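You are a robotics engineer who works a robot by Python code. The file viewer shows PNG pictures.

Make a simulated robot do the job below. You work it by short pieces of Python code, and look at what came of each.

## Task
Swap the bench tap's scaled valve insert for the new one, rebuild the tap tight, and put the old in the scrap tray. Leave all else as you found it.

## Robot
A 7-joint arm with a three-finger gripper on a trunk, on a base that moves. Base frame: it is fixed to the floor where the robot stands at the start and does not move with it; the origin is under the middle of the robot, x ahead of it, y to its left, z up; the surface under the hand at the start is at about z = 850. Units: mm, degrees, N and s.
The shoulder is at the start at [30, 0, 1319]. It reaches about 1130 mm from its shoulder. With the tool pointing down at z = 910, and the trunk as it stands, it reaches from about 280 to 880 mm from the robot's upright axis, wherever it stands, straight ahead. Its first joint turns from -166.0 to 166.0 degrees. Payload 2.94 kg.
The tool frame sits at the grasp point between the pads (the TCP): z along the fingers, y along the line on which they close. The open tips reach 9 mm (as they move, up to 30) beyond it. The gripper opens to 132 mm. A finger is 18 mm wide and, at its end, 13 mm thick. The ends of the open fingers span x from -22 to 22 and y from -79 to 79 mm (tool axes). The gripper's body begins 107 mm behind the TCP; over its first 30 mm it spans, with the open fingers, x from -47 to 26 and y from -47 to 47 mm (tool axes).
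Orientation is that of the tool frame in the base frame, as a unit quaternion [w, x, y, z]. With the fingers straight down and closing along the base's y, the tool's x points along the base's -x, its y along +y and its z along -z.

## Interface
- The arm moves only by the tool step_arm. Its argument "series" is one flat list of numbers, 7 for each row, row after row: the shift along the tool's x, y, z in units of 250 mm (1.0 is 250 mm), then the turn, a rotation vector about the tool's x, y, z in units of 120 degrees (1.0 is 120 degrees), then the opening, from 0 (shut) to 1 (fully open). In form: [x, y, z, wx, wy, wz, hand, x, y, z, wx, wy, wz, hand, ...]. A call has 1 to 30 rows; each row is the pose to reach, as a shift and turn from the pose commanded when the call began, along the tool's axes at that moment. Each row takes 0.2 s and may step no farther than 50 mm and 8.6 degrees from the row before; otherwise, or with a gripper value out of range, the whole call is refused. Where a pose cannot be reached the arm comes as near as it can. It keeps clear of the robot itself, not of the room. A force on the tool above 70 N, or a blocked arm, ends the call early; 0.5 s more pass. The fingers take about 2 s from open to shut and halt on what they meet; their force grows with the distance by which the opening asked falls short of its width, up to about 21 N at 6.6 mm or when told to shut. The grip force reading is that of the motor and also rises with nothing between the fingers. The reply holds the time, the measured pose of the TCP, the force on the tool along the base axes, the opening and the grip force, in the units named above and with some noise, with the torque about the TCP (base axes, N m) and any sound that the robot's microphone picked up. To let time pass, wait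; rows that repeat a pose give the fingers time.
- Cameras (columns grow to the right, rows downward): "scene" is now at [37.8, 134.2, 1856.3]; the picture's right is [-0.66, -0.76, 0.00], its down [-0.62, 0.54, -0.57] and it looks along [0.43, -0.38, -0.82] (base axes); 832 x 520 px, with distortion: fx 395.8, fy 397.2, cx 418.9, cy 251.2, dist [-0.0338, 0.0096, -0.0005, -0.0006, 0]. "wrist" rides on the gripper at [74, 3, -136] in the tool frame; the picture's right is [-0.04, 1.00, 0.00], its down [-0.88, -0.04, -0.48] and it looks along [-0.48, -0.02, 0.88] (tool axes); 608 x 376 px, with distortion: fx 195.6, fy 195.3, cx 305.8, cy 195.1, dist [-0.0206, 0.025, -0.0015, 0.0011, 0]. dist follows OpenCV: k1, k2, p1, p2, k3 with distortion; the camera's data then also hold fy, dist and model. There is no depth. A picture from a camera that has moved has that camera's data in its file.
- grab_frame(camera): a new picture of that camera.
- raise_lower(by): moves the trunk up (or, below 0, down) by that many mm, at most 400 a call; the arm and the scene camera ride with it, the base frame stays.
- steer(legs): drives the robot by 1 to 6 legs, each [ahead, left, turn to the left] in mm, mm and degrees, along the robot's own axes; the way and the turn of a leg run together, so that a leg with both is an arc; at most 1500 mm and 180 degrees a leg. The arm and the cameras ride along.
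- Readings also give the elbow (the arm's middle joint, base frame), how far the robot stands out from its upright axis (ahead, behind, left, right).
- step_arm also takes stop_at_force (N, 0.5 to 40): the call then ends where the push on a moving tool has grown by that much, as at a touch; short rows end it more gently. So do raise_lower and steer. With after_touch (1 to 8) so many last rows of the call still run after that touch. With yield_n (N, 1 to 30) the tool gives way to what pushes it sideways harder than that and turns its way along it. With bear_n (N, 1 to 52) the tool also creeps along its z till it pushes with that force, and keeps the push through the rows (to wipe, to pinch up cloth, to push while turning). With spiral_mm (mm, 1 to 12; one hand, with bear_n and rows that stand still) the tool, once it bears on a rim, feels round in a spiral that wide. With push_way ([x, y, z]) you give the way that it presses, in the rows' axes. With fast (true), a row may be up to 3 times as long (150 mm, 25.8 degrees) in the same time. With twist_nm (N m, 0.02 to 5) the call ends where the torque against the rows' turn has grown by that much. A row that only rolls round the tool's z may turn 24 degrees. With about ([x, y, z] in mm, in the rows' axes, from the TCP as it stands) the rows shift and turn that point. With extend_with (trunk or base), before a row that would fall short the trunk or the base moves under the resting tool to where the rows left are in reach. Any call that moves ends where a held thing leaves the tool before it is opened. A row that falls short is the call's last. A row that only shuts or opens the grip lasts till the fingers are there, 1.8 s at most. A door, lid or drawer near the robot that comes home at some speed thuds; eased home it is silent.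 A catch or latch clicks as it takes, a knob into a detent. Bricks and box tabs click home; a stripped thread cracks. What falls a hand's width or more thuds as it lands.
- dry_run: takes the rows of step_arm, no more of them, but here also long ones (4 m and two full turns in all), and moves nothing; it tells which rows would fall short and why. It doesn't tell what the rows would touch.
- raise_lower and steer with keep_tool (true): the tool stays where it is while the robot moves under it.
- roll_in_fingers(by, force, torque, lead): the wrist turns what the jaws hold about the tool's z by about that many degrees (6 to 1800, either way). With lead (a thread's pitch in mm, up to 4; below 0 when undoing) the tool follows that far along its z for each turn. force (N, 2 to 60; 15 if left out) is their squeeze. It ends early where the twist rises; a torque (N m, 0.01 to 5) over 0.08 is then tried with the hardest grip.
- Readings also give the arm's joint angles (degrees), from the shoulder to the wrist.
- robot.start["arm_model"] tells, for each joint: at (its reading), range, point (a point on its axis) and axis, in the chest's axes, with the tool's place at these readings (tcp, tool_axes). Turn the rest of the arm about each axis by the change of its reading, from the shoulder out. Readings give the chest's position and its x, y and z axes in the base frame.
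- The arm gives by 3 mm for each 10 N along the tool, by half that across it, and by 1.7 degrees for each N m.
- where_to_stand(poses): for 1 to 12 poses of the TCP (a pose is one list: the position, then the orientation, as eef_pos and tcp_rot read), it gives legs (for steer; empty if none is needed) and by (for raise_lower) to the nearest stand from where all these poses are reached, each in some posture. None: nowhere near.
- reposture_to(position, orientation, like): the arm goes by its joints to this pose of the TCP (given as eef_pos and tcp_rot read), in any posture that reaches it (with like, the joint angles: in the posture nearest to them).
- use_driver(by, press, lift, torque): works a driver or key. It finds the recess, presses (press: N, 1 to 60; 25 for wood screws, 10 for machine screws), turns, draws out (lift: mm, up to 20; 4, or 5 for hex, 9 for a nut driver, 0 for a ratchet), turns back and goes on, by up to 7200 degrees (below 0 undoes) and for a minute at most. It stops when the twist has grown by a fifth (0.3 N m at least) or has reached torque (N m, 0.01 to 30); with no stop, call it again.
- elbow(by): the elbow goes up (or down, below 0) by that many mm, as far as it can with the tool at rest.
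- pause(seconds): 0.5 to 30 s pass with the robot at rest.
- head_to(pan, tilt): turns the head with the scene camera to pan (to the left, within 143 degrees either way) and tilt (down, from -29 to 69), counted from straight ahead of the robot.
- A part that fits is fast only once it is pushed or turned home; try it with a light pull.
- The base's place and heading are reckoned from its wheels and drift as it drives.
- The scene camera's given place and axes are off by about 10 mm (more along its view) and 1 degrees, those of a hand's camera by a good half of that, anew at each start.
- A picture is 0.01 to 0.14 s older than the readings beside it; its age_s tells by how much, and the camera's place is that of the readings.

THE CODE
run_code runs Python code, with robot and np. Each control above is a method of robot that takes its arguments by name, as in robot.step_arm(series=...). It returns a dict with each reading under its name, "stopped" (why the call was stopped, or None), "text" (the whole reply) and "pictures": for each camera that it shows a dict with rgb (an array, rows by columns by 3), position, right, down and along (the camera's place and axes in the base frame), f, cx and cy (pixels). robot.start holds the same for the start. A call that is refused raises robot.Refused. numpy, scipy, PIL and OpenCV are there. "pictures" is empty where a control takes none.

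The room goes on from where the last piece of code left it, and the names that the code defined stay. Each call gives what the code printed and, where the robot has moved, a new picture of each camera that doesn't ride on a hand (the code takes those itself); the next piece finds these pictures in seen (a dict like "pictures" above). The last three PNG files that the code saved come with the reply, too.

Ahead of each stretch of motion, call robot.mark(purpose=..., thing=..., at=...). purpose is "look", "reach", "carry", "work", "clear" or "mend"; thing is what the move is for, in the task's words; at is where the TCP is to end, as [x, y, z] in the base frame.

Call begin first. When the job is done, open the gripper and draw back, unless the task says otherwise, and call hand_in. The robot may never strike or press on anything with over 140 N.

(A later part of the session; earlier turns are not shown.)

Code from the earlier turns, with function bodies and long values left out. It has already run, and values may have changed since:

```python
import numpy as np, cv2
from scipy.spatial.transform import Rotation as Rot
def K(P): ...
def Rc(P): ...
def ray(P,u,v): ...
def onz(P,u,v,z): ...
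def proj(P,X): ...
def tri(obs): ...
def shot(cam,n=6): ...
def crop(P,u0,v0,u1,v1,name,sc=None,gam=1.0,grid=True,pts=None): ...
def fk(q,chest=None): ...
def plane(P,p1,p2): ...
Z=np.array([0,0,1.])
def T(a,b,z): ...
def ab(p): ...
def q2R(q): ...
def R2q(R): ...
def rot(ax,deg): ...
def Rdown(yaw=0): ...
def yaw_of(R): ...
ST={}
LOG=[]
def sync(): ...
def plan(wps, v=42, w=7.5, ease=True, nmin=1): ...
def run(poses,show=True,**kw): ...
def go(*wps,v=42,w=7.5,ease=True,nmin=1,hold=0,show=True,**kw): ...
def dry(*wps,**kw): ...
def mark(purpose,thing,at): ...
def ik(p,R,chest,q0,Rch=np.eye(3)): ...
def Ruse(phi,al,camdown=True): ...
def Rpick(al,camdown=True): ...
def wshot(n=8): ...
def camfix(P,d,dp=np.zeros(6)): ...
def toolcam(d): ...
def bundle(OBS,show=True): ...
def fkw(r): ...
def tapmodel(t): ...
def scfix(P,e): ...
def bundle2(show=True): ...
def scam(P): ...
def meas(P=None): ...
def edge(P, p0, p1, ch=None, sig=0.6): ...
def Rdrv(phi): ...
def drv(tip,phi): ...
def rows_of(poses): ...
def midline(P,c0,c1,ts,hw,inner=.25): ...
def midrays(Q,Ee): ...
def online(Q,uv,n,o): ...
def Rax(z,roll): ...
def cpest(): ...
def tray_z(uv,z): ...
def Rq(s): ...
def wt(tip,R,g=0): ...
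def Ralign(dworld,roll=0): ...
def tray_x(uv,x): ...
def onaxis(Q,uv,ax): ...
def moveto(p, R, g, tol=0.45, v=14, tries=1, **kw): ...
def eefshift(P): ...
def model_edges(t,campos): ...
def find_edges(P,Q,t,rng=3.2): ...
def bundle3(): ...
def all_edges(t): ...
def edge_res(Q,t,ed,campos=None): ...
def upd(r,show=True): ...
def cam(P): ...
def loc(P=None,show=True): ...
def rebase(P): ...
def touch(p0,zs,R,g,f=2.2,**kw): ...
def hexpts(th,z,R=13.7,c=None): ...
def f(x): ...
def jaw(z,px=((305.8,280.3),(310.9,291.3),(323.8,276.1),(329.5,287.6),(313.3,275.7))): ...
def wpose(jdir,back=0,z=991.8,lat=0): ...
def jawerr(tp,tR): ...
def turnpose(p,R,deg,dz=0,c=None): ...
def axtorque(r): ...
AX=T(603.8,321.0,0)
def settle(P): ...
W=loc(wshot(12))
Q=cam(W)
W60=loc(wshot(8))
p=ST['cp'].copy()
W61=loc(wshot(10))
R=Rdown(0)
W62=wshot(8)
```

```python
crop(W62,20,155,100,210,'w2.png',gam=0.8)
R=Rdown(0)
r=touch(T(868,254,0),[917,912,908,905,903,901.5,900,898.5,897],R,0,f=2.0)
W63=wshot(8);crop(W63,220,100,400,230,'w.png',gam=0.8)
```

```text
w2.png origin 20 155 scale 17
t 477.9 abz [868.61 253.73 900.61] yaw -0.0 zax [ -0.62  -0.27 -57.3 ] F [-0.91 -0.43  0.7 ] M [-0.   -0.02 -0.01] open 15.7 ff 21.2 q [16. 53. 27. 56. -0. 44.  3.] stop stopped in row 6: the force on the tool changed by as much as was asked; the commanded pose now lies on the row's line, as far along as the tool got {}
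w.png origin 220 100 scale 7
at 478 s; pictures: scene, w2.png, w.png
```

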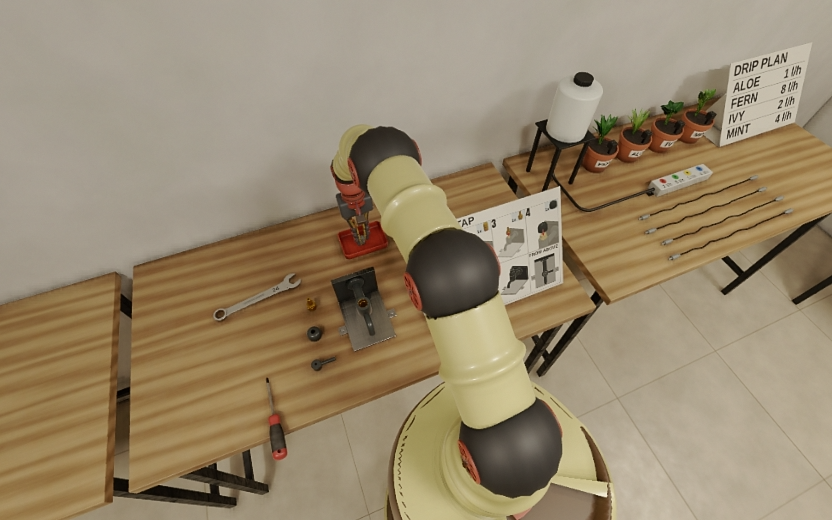

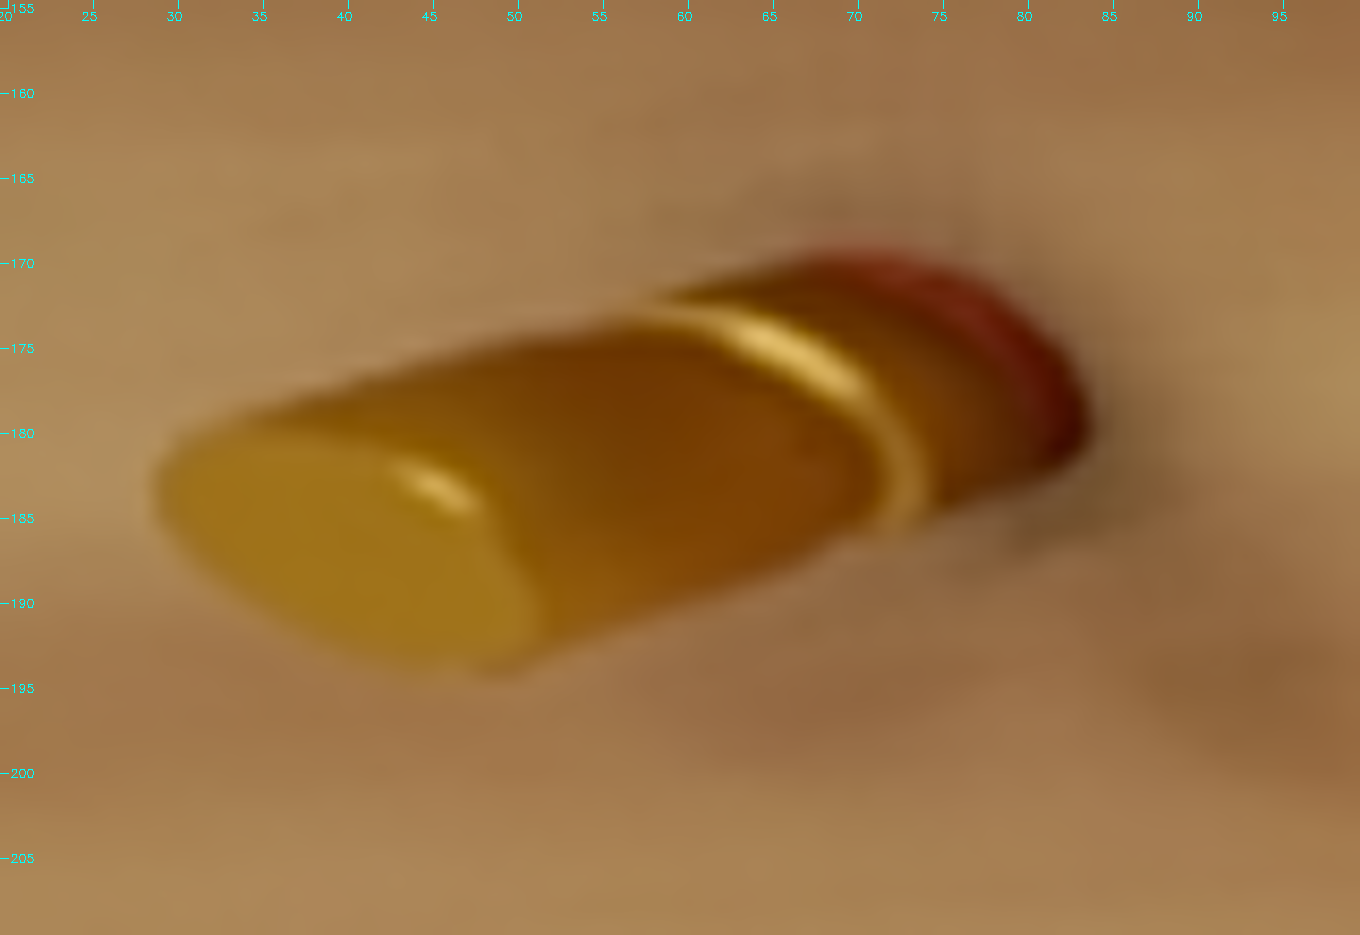

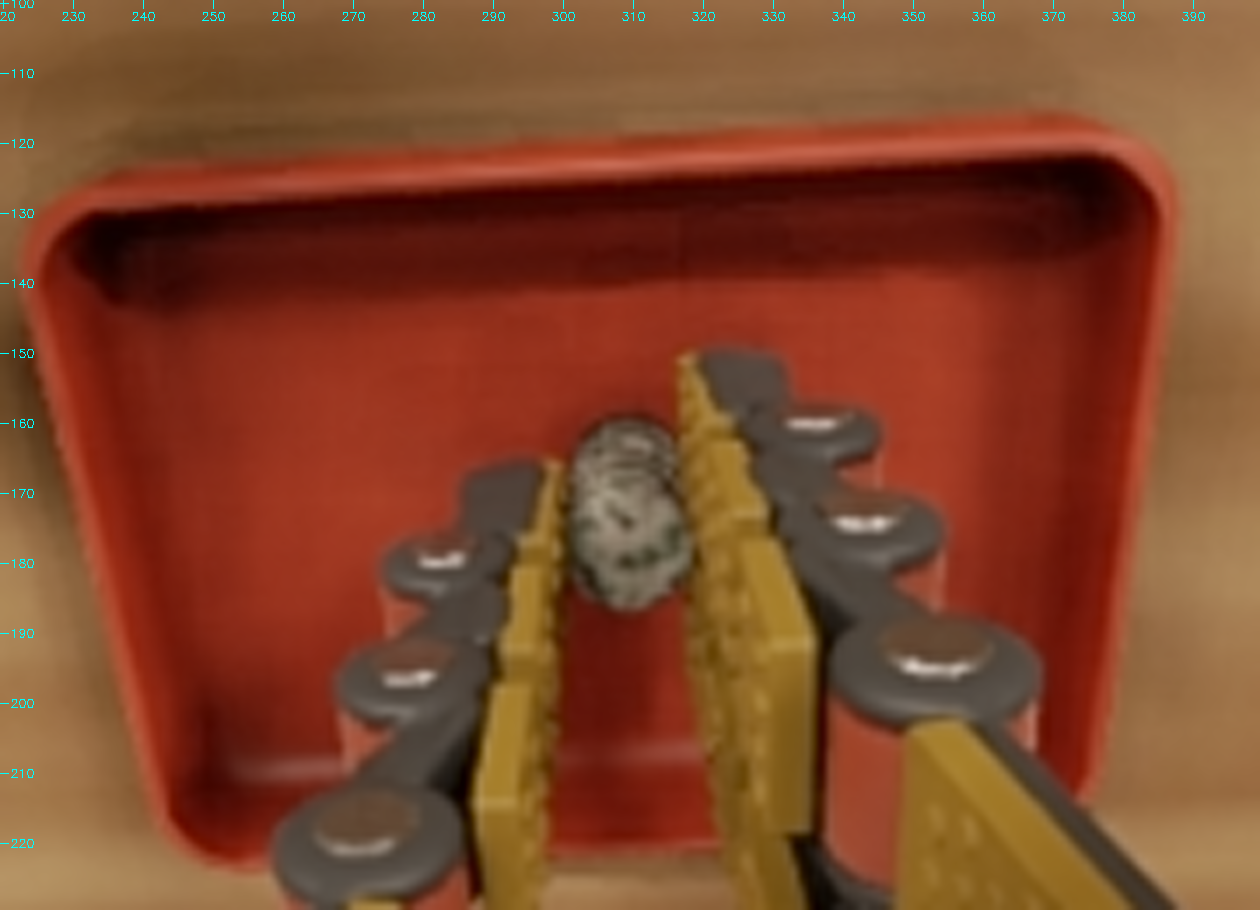

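```python
Q=cam(W62)
nb=onz(Q,73.5,176.7,849.5);nt=onaxis(Q,(40,187),nb);print(ab(nb),ab(nt),ab(onz(Q,40,187,880)))
R=Rdown(0);p=ST['cp'].copy()
mark('clear','old valve insert',p+Z*40)
r=run([(p,R,30)])
mark('reach','new valve insert',T(876,-13.5,898))
r=go((p+Z*28,R,32),(T(870,215,965),R,32),(T(875,40,965),Rdown(-8),32),(T(876,-14,932),Rdown(-10),32))
W64=wshot(10);crop(W64,0,0,608,376,'w.png',sc=2,gam=0.8);crop(W64,270,125,350,205,'w2.png',gam=0.8)
```

```text
[875.75 -16.36 849.5 ] [875.33 -16.47 877.54] [874.31 -12.87 880.  ]
t 478.5 abz [869.15 253.78 901.57] yaw -0.1 zax [  0.1    0.04 -57.3 ] F [ 0.69  0.46 -0.4 ] M [-0.04  0.02 -0.01] open 29.4 ff 0.3 q [17. 53. 28. 56.  0. 43.  3.] stop None {}
t 481.0 abz [875.41 -15.08 933.84] yaw -10.0 zax [  0.31   0.01 -57.3 ] F [-0.26  0.12  0.  ] M [ 0.01  0.   -0.03] open 31.5 ff 0.0 q [37. 57. 23. 50.  0. 49. -8.] stop None {}
w.png origin 0 0 scale 2
w2.png origin 270 125 scale 13
at 481 s; pictures: scene, w.png, w2.png
```

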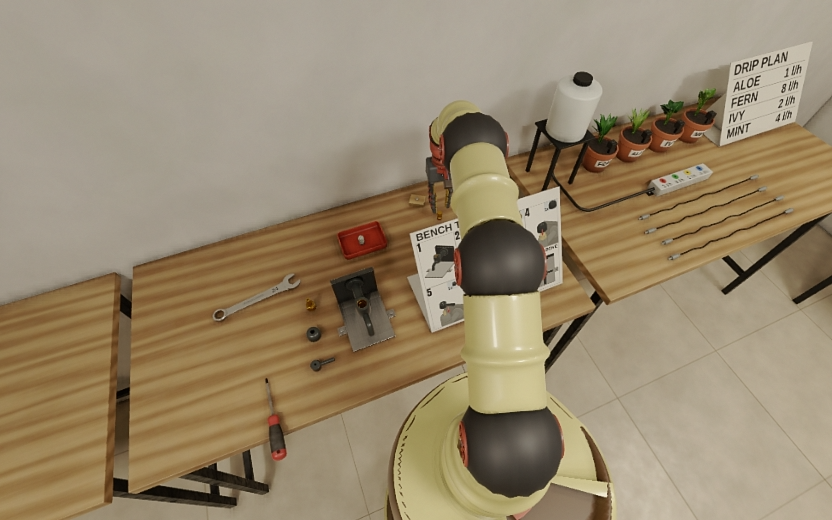

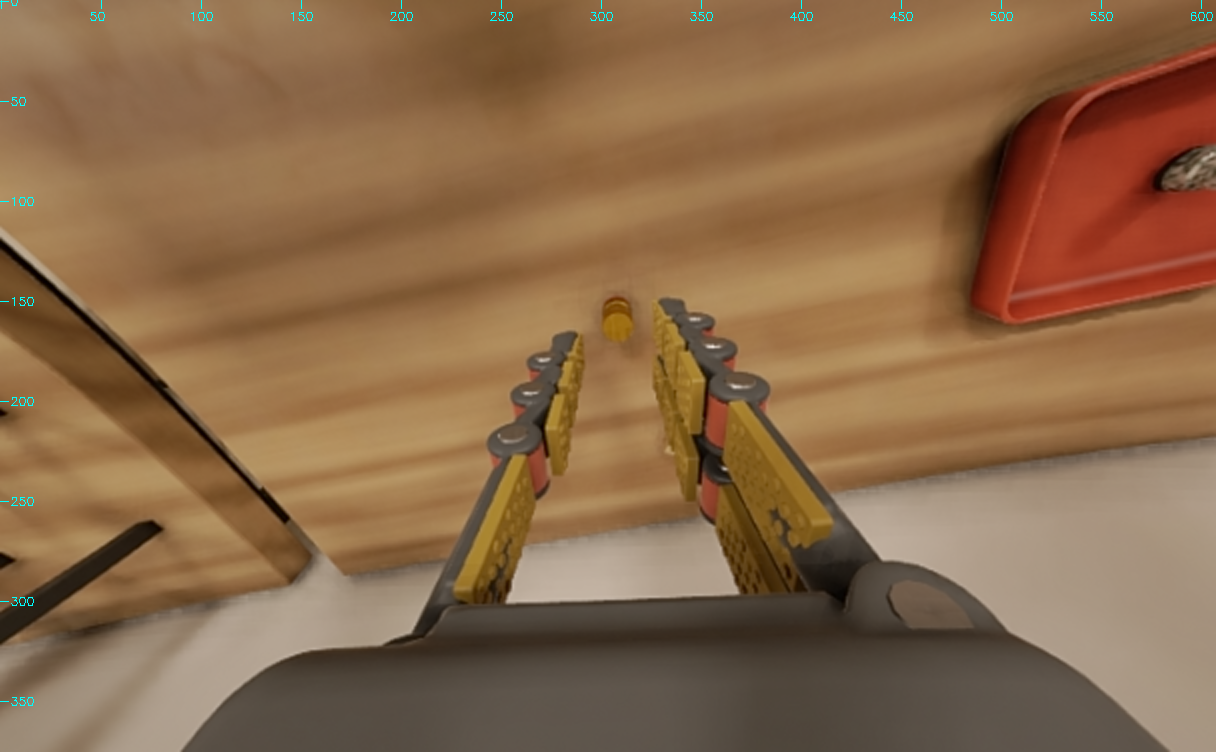

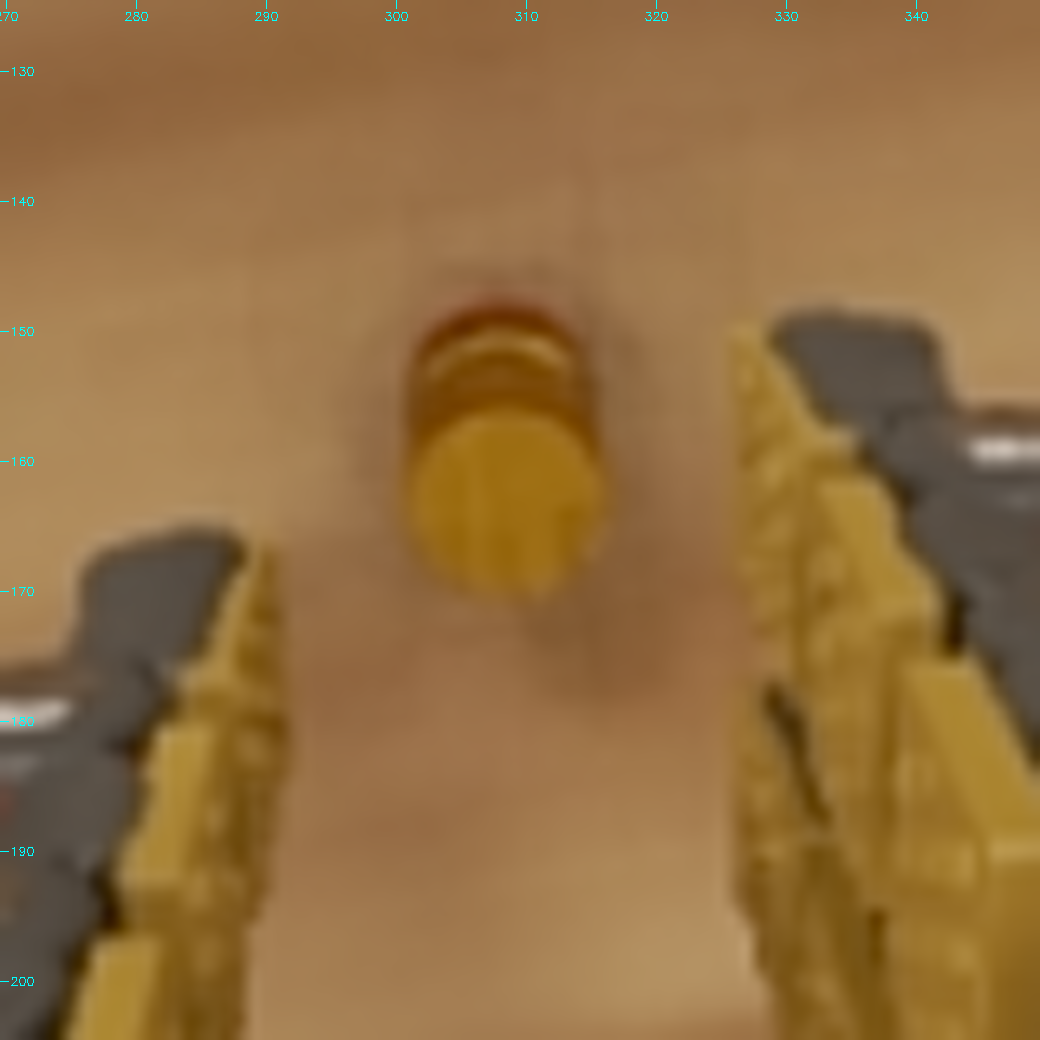

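```python
Q=cam(W64);pm,Rm=meas(W64);pm=pm+eefshift(W64)
nt=onz(Q,308.3,163.4,879.0);nb=onz(Q,307.9,154.6,849.5)
print(ab(nt),ab(nb),ab(pm),ab(ST['p']),Rm.T@(nt-pm))
R=Rdown(-10);sync()
p=(nt+nb)/2;p[2]=898.3;p=p-R[:,1]*0.8
print(ab(p))
mark('reach','new valve insert',p)
r=go((p+Z*16,R,30),(p,R,27),v=14)
W65=wshot(8);crop(W65,270,135,350,215,'w.png',gam=0.8)
```

```text
[875.06 -14.74 879.  ] [874.95 -14.48 849.5 ] [875.41 -15.08 933.84] [875.41 -15.08 933.84] [ 0.69  0.22 54.84]
[874.87 -15.4  898.3 ]
t 482.4 abz [875.48 -16.12 897.91] yaw -10.0 zax [ -0.23   0.31 -57.3 ] F [-0.89  0.11 -0.1 ] M [ 0.01 -0.01  0.  ] open 27.0 ff 0.1 q [37. 61. 22. 48.  0. 48. -8.] stop None {}
w.png origin 270 135 scale 13
at 482 s; pictures: scene, w.png
```

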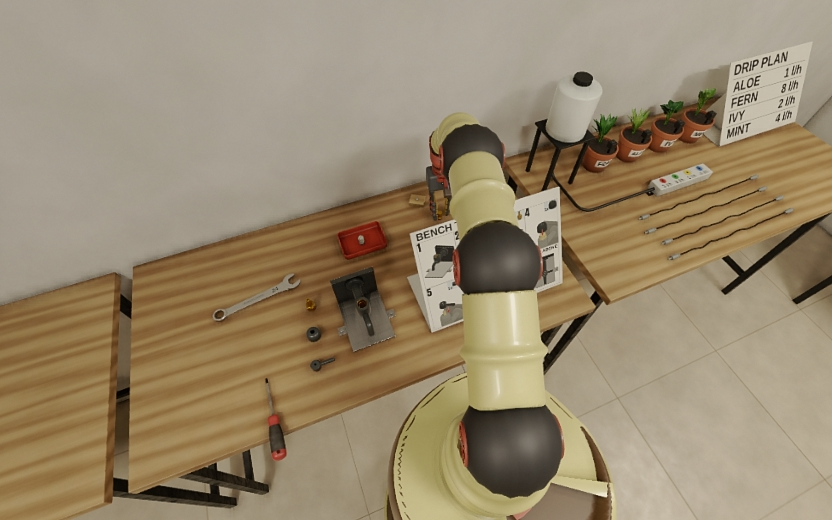

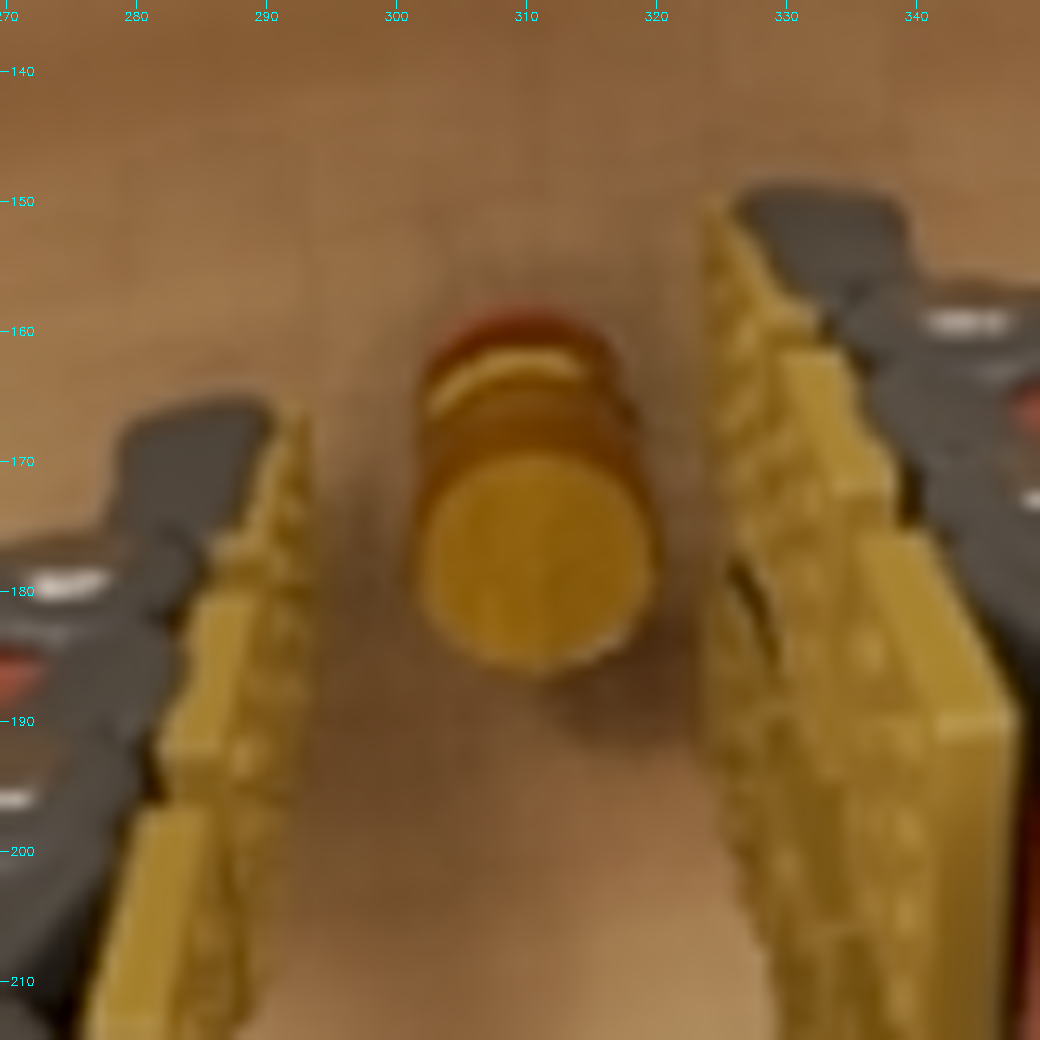

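```python
R=Rdown(-10);p=ST['cp'].copy()
r=run([(p,R,0)])
W66=wshot(8);crop(W66,270,135,350,215,'w2.png',gam=0.8)
if 13<r['opening']<19:
    R1=Rdown(20);pt=AX.copy();pt[2]=1028;pt=pt-R1[:,1]*0.8
    mark('carry','new valve insert',pt-Z*36)
    r=go((p+Z*30,R,0),(T(866,50,975),R,0),(T(830,200,1025),Rdown(-5),0),(T(690,312,1052),Rdown(10),0),(pt+Z*12,R1,0),(pt,R1,0))
    W67=loc(wshot(10));crop(W67,270,125,350,205,'w.png',gam=0.8)
```

```text
t 483.3 abz [875.7  -16.29 897.3 ] yaw -10.1 zax [ -0.26   0.3  -57.3 ] F [ 0.18 -0.79  0.4 ] M [-0.02 -0.02 -0.01] open 16.5 ff 21.3 q [37. 61. 22. 48.  0. 49. -8.] stop None {'mean force': [0.0, -0.52, 0.03]}
w2.png origin 270 135 scale 13
t 487.5 abz [ 605.64  322.41 1028.06] yaw 19.6 zax [ -0.24   0.06 -57.3 ] F [ 0.67 -0.08 -0.6 ] M [-0.   -0.02  0.02] open 16.3 ff 20.7 q [  7.  10.  42. 100.   0.  28.  -7.] stop None {}
loc [ 605.34  321.44 1027.25] vs readings [-0.3  -0.97 -0.81] n 65 sd [0.19 0.19 0.3 ]
w.png origin 270 125 scale 13
at 488 s; pictures: scene, w2.png, w.png
```

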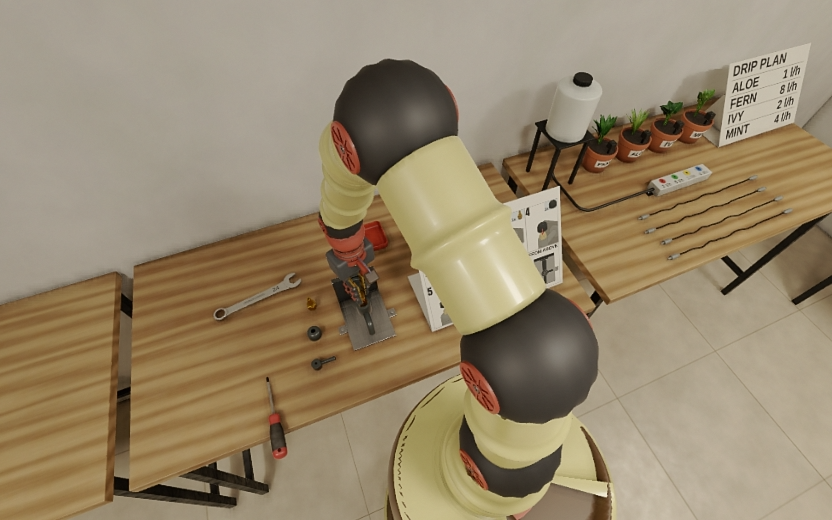

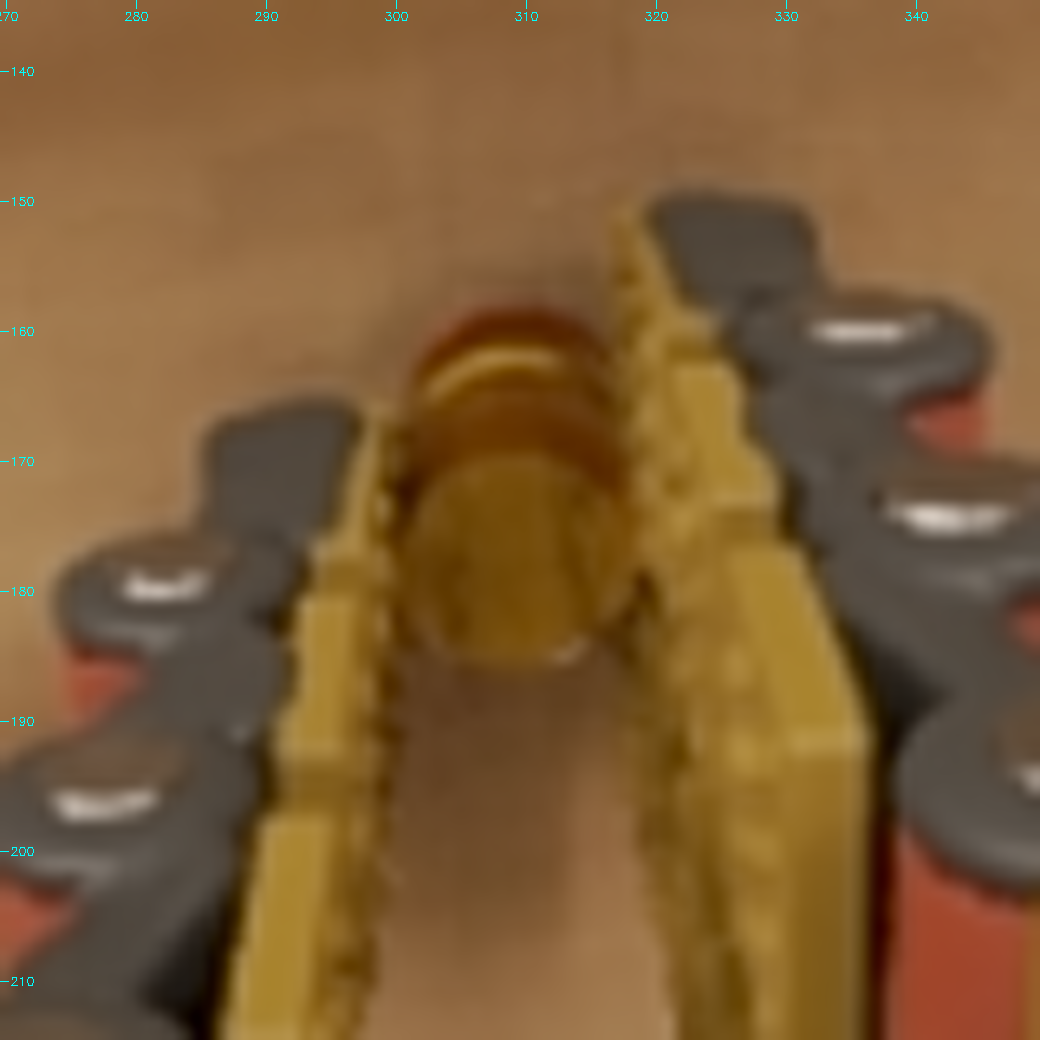

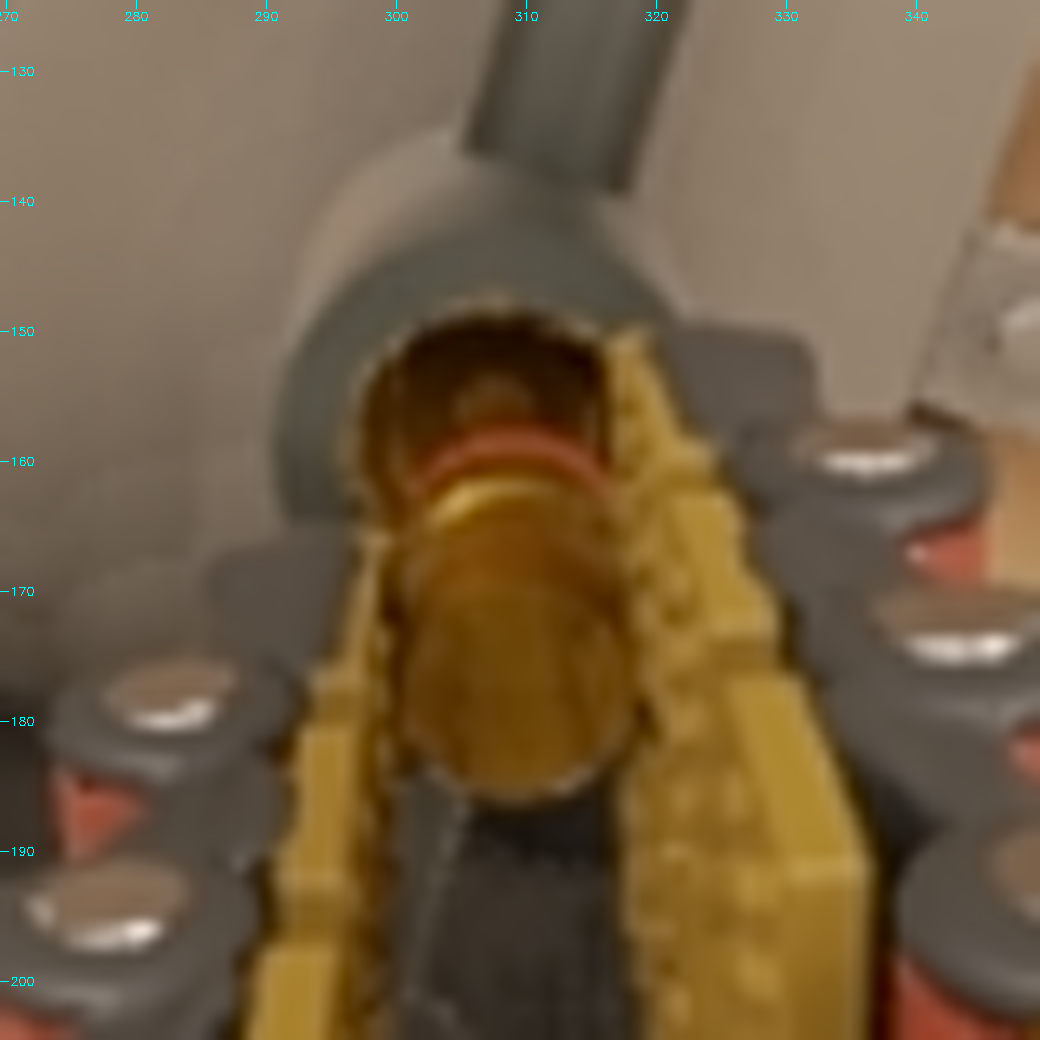

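```python
t1=tray_z((309.4,177.6),18.8);t2=tray_z((309,157.4),48.3);print(t1,t2)
settle(W67);R1=Rdown(20)
off=np.array([(t1[0]+t2[0]-8.4)/2,(t1[1]+t2[1])/2,0]);print(off)
pt=AX.copy();pt[2]=0;pt=pt-R1@off
r=go((pt+Z*1014,R1,0),v=10)
W68=loc(wshot(10));crop(W68,270,125,350,205,'w.png',gam=0.8)
print('err',ab(W68['tcp']-pt))
```

```text
[ 0.4   0.38 18.8 ] [ 9.23  1.14 48.3 ]
[0.61 0.76 0.  ]
t 488.4 abz [ 605.6   320.23 1014.67] yaw 20.1 zax [  0.24  -0.13 -57.3 ] F [-0.09 -0.35 -0.7 ] M [ 0.02 -0.02  0.  ] open 16.3 ff 20.8 q [  7.  11.  43. 100.  -0.  26.  -7.] stop None {}
loc [ 604.71  320.13 1014.16] vs readings [-0.89 -0.1  -0.51] n 67 sd [0.18 0.18 0.26]
w.png origin 270 125 scale 13
err [   0.07   -0.37 1014.16]
at 488 s; pictures: scene, w.png
```

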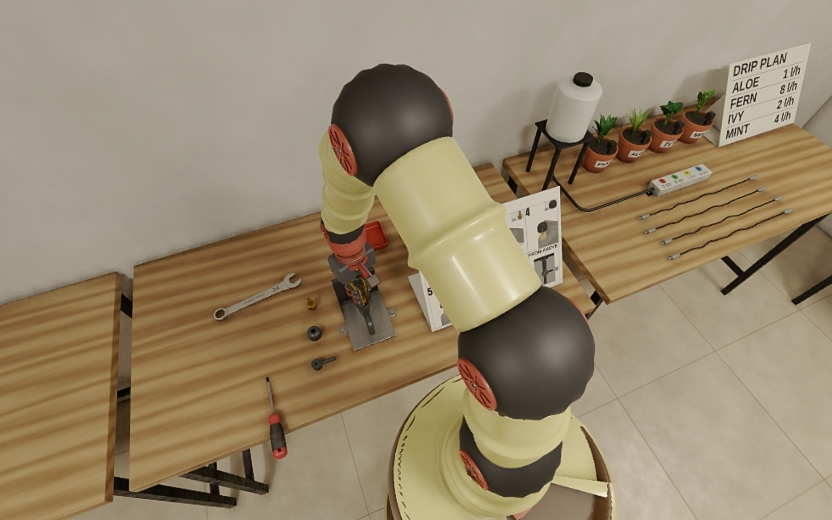

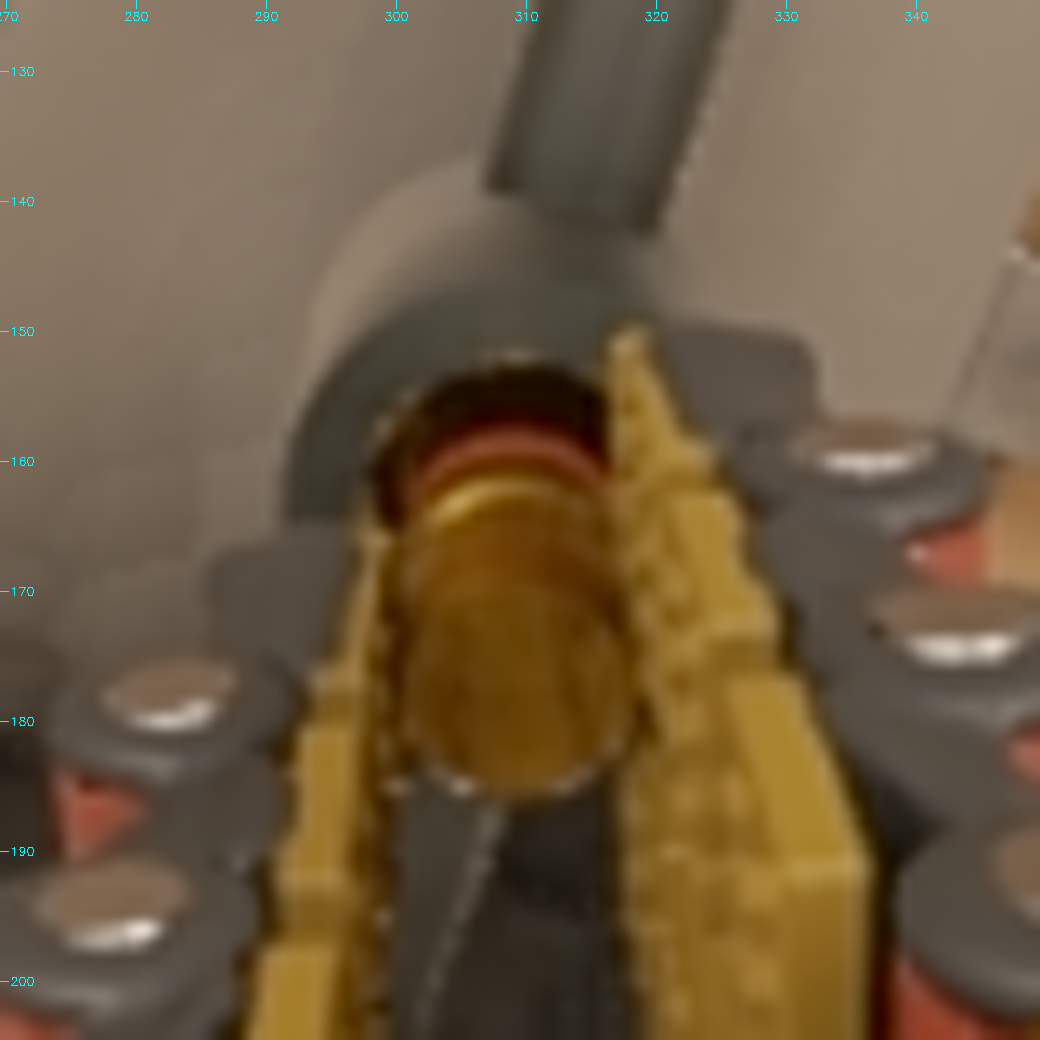

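```python
settle(W68)
r=touch(pt,[1011,1007,1003,999,996,994,992.5,991.3,990.2,989.2],R1,0,f=3)
W69=loc(wshot(10));crop(W69,270,125,350,205,'w.png',gam=0.8)
print('err',ab(W69['tcp']-pt))
```

```text
t 491.0 abz [605.51 320.62 991.38] yaw 20.1 zax [  0.     0.38 -57.3 ] F [-0.43 -0.58  1.4 ] M [-0.07  0.01  0.  ] open 16.3 ff 21.2 q [ 7. 13. 44. 99.  1. 24. -9.] stop stopped in row 10: the force on the tool changed by as much as was asked; the commanded pose now lies on the row's line, as far along as the tool got {}
loc [604.78 320.93 991.16] vs readings [-0.72  0.31 -0.22] n 73 sd [0.15 0.16 0.2 ]
w.png origin 270 125 scale 13
err [  0.15   0.43 991.16]
at 491 s; pictures: scene, w.png
```

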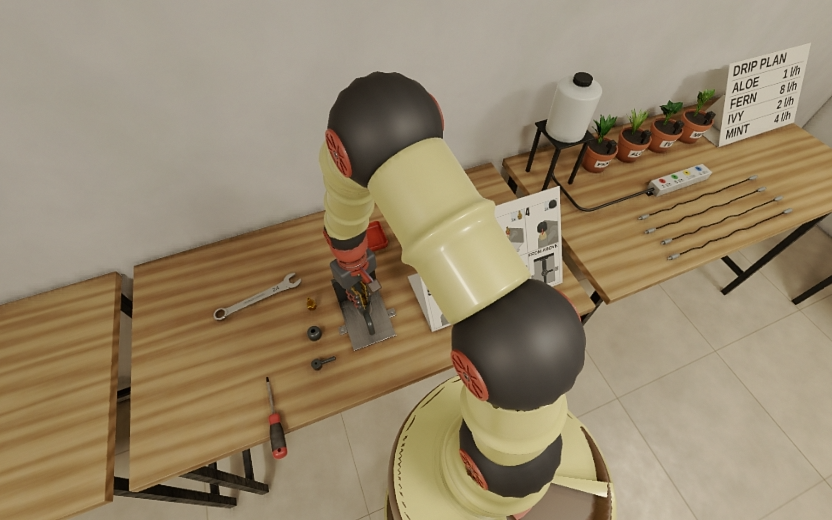

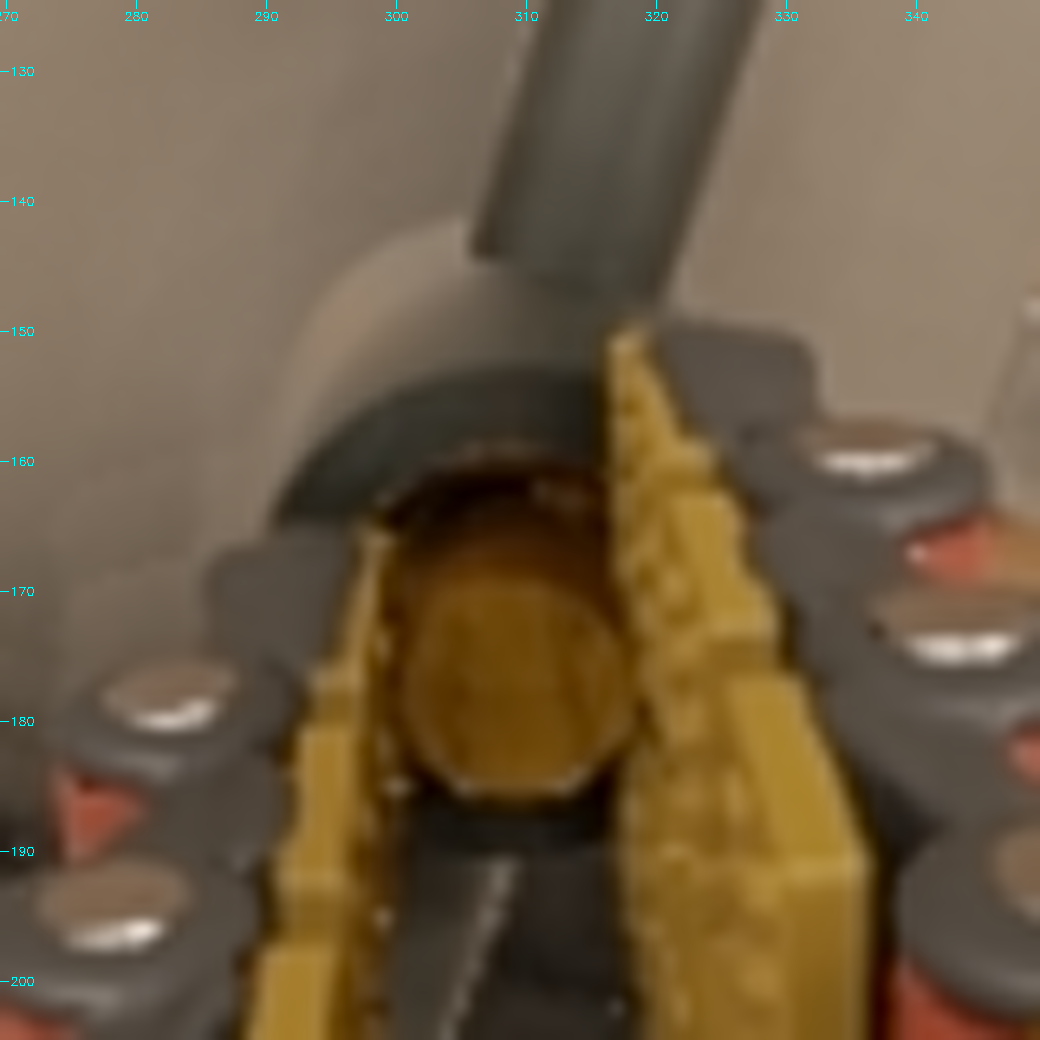

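```python
std={'time_s','eef_pos','tcp_rot','force','torque','opening','finger_force','joint angles','elbow','trunk travel left (down, up)','robot x, y, heading','stands out','chest position','chest axes','head pan, tilt','pictures','text','stopped','arm_model',"joints allow a turn about the tool's z of",'cam','camR'}
for i,l in enumerate(LOG):
    ex={k:v for k,v in l.items() if k not in std and k!='mean force'}
    if ex or l['time_s']>330:
        Rq_=Rot.from_quat(np.roll(l['tcp_rot'],-1)).as_matrix()
        print(i,l['time_s'],ab(np.array(l['eef_pos'])).round(1),'yaw %.0f'%yaw_of(Rq_),'q7',l['joint angles'][6],'op',l['opening'],'F',l['force'],'M',l['torque'],(l['stopped'] or '')[:70],ex)
```

```text
the commanded pose is now the measured one'}
16 111.3 [ 600.3  318.4 1189.5] yaw 154 q7 -141.9 op 31.6 F [-0.2, -0.1, 0.0] M [0.01, 0.0, 0.01]  {'turned': -302.0}
17 165.7 [ 602.9  320.9 1193.6] yaw 144 q7 -133.1 op 31.6 F [-0.7, 0.4, -1.2] M [0.01, 0.01, -0.01]  {'turned': -587.0}
19 173.0 [373.9 610.3 869.9] yaw -180 q7 5.7 op 31.6 F [0.5, 0.1, -1.6] M [0.01, 0.05, 0.02] stopped in row 9: the force on the tool changed by as much as was aske {'stopped in row 9': "the force on the tool changed by as much as was asked; the commanded pose now lies on the row's line, as far along as the tool got"}
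23 184.2 [ 603.6  321.2 1034.5] yaw 0 q7 12.4 op 17.4 F [-0.2, -1.1, 1.3] M [0.0, -0.01, -0.02] stopped in row 9: the force on the tool changed by as much as was aske {'stopped in row 9': "the force on the tool changed by as much as was asked; the commanded pose now lies on the row's line, as far along as the tool got"}
25 240.7 [ 606.7  323.1 1044.7] yaw 160 q7 -146.9 op 7.1 F [-1.3, 0.4, 0.8] M [0.0, 0.02, 0.01] it has come off its thread and is still held {'fingers rolled': -880.0, 'strokes': 6}
30 254.5 [971.1  26.2 892.9] yaw -10 q7 -2.8 op 7.1 F [-0.6, 0.7, 0.8] M [0.01, 0.01, -0.03] stopped in row 15: the force on the tool changed by as much as was ask {'stopped in row 15': "the force on the tool changed by as much as was asked; the commanded pose now lies on the row's line, as far along as the tool got"}
38 271.6 [530.5 480.  882.3] yaw -90 q7 124.1 op 25.1 F [0.4, -0.5, -0.6] M [0.02, 0.02, -0.02] stopped in row 7: the force on the tool changed by as much as was aske {'stopped in row 7': "the force on the tool changed by as much as was asked; the commanded pose now lies on the row's line, as far along as the tool got"}
43 279.5 [603.  322.5 996.4] yaw -90 q7 102.2 op 37.0 F [-0.1, -1.0, -0.3] M [-0.01, -0.01, 0.03] stopped in row 7: the force on the tool changed by as much as was aske {'stopped in row 7': "the force on the tool changed by as much as was asked; the commanded pose now lies on the row's line, as far along as the tool got"}
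47 289.9 [618.  467.6 882.4] yaw 0 q7 27.6 op 37.0 F [0.1, 0.4, -0.6] M [0.0, 0.0, -0.02] stopped in row 10: the force on the tool changed by as much as was ask {'stopped in row 10': "the force on the tool changed by as much as was asked; the commanded pose now lies on the row's line, as far along as the tool got"}
52 299.2 [784.3 628.8 880.1] yaw -80 q7 113.0 op 32.7 F [-0.3, -0.1, 0.8] M [0.05, 0.03, 0.05] stopped in row 6: the force on the tool changed by as much as was aske {'stopped in row 6': "the force on the tool changed by as much as was asked; the commanded pose now lies on the row's line, as far along as the tool got"}
56 307.7 [550.4 481.7 991.8] yaw -75 q7 108.7 op 22.9 F [-1.5, 0.6, -1.9] M [0.1, -0.01, 0.03] stopped in row 5: the force on the tool changed by as much as was aske {'stopped in row 5': "the force on the tool changed by as much as was asked; the commanded pose now lies on the row's line, as far along as the tool got"}
80 330.1 [575.8 464.4 995.2] yaw -80 q7 108.8 op 22.9 F [-2.4, 4.0, -0.8] M [0.02, 0.01, -0.32]  {}
81 330.8 [578.4 465.8 995.7] yaw -80 q7 109.6 op 22.9 F [-2.6, 4.0, -2.8] M [0.0, 0.07, -0.34]  {}
82 331.5 [580.7 464.9 995.6] yaw -81 q7 110.3 op 22.9 F [-2.2, 3.8, -2.1] M [0.14, -0.03, -0.32]  {}
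83 332.4 [582.6 464.5 994.2] yaw -82 q7 111.1 op 22.9 F [-2.6, 2.5, -2.9] M [0.13, -0.02, -0.37]  {}
84 333.0 [583.8 465.9 994.8] yaw -83 q7 111.4 op 22.9 F [-2.2, 3.0, -1.1] M [0.09, -0.03, -0.34]  {}
85 333.7 [585.9 466.3 994.1] yaw -84 q7 113.0 op 22.9 F [-2.6, 2.5, -2.6] M [0.09, 0.05, -0.42]  {}
86 334.4 [588.7 466.7 995. ] yaw -84 q7 113.1 op 22.9 F [-2.3, 2.3, -2.3] M [0.18, -0.02, -0.36]  {}
87 335.9 [574.9 463.1 994.9] yaw -79 q7 108.5 op 22.9 F [-0.4, 1.2, -3.5] M [0.12, 0.0, -0.07] stopped in row 5: the force on the tool changed by as much as was aske {'stopped in row 5': "the force on the tool changed by as much as was asked; the commanded pose now lies on the row's line, as far along as the tool got"}
88 339.4 [515.6 436.  994.5] yaw -53 q7 83.5 op 22.2 F [-0.7, 0.8, -2.3] M [0.12, 0.05, -0.04] stopped in row 15: the force on the tool changed by as much as was ask {'stopped in row 15': "the force on the tool changed by as much as was asked; the commanded pose now lies on the row's line, as far along as the tool got"}
89 342.1 [488.6 456.2 996.4] yaw -53 q7 87.5 op 22.9 F [-0.9, -0.2, -1.7] M [0.15, 0.02, -0.01]  {}
90 346.5 [786.  630.7 885.7] yaw -80 q7 113.6 op 22.9 F [-0.7, -1.4, -2.3] M [0.17, 0.0, -0.01]  {}
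91 349.1 [786.9 630.6 879.5] yaw -81 q7 113.9 op 22.9 F [-1.1, 0.3, -2.0] M [0.05, -0.01, 0.02] stopped in row 10: the force on the tool changed by as much as was ask {'stopped in row 10': "the force on the tool changed by as much as was asked; the commanded pose now lies on the row's line, as far along as the tool got"}
92 349.9 [786.8 631.  880. ] yaw -81 q7 113.6 op 34.6 F [0.1, -0.5, 0.4] M [0.01, 0.04, 0.0]  {}
93 353.0 [ 604.   319.5 1041.6] yaw -100 q7 110.9 op 36.2 F [0.7, 0.6, -0.6] M [0.01, -0.02, 0.0]  {}
94 354.3 [604.5 320.4 991.6] yaw -100 q7 112.6 op 33.2 F [-0.5, -0.3, -0.5] M [0.0, 0.02, -0.01]  {}
95 354.9 [603.8 320.3 993.1] yaw -100 q7 112.7 op 33.2 F [-0.3, -0.6, 0.4] M [0.01, 0.04, 0.02]  {}
96 428.0 [604.7 321.3 997.5] yaw 160 q7 -148.2 op 37.5 F [0.5, 0.8, -0.4] M [-0.05, 0.02, -0.02]  {'fingers rolled': -1160.0, 'strokes': 7}
97 456.1 [ 603.8  321.5 1004.4] yaw 161 q7 -147.9 op 23.8 F [-0.3, 1.1, -0.7] M [-0.01, 0.03, -0.02] it has come off its thread and is still held {'fingers rolled': -360.0, 'strokes': 3}
98 459.2 [ 604.3  319.3 1049. ] yaw 161 q7 -148.2 op 23.8 F [0.4, 0.7, -0.1] M [0.01, 0.02, 0.04]  {}
99 461.7 [704.  455.6 900.1] yaw 125 q7 -101.9 op 23.8 F [-0.4, 0.1, -0.5] M [0.02, 0.03, 0.01]  {}
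100 464.0 [704.5 453.9 890.2] yaw 125 q7 -102.0 op 23.8 F [0.0, 0.3, -0.3] M [-0.01, -0.02, 0.04] stopped in row 9: the force on the tool changed by as much as was aske {'stopped in row 9': "the force on the tool changed by as much as was asked; the commanded pose now lies on the row's line, as far along as the tool got"}
101 464.9 [704.4 453.4 889.4] yaw 125 q7 -101.8 op 35.7 F [0.4, -0.2, 1.5] M [0.01, -0.02, 0.03]  {}
102 468.3 [ 601.9  319.9 1024.1] yaw 45 q7 -32.8 op 30.3 F [0.8, -0.5, 0.3] M [0.02, 0.02, 0.03]  {}
103 469.6 [606.4 319.9 992.9] yaw 45 q7 -31.9 op 26.9 F [-0.3, -0.3, 0.1] M [0.01, -0.01, 0.03]  {}
104 470.6 [606.3 319.8 992.8] yaw 45 q7 -33.0 op 15.9 F [-0.9, 0.2, -0.8] M [0.03, 0.01, 0.01]  {}
105 472.9 [ 608.   319.5 1034.2] yaw 45 q7 -33.0 op 15.9 F [0.1, -0.2, -0.1] M [-0.03, -0.01, -0.02]  {}
106 476.1 [868.6 251.9 920.9] yaw -0 q7 3.0 op 15.7 F [0.1, 0.2, -0.3] M [0.01, 0.0, 0.01]  {}
107 477.9 [869.7 254.  900.9] yaw -0 q7 3.1 op 15.7 F [-1.0, -0.1, 0.7] M [-0.01, -0.02, -0.01] stopped in row 6: the force on the tool changed by as much as was aske {'stopped in row 6': "the force on the tool changed by as much as was asked; the commanded pose now lies on the row's line, as far along as the tool got"}
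108 478.5 [870.1 253.9 900.8] yaw -0 q7 2.7 op 29.4 F [0.8, 0.2, -0.4] M [-0.03, 0.03, -0.01]  {}
109 481.0 [876.1 -14.9 933.9] yaw -10 q7 -7.9 op 31.5 F [-0.2, 0.2, 0.0] M [0.01, 0.0, -0.03]  {}
110 482.4 [876.1 -17.  897.7] yaw -10 q7 -8.0 op 27.0 F [-0.8, 0.4, -0.1] M [0.01, -0.01, 0.0]  {}
111 483.3 [876.6 -17.2 897.4] yaw -10 q7 -8.0 op 16.5 F [-0.1, -0.8, 0.4] M [-0.02, -0.01, -0.01]  {}
112 487.5 [ 606.7  321.7 1027.4] yaw 20 q7 -7.4 op 16.3 F [0.6, -0.3, -0.6] M [-0.01, -0.02, 0.02]  {}
113 488.4 [ 606.1  319.5 1014.9] yaw 20 q7 -7.2 op 16.3 F [-0.2, -0.3, -0.7] M [0.01, -0.02, 0.0]  {}
114 491.0 [606.  320.3 991.1] yaw 20 q7 -8.7 op 16.3 F [-0.6, -0.4, 1.4] M [-0.06, 0.03, 0.0] stopped in row 10: the force on the tool changed by as much as was ask {'stopped in row 10': "the force on the tool changed by as much as was asked; the commanded pose now lies on the row's line, as far along as the tool got"}
at 491 s; pictures: none, as the robot has not moved
```

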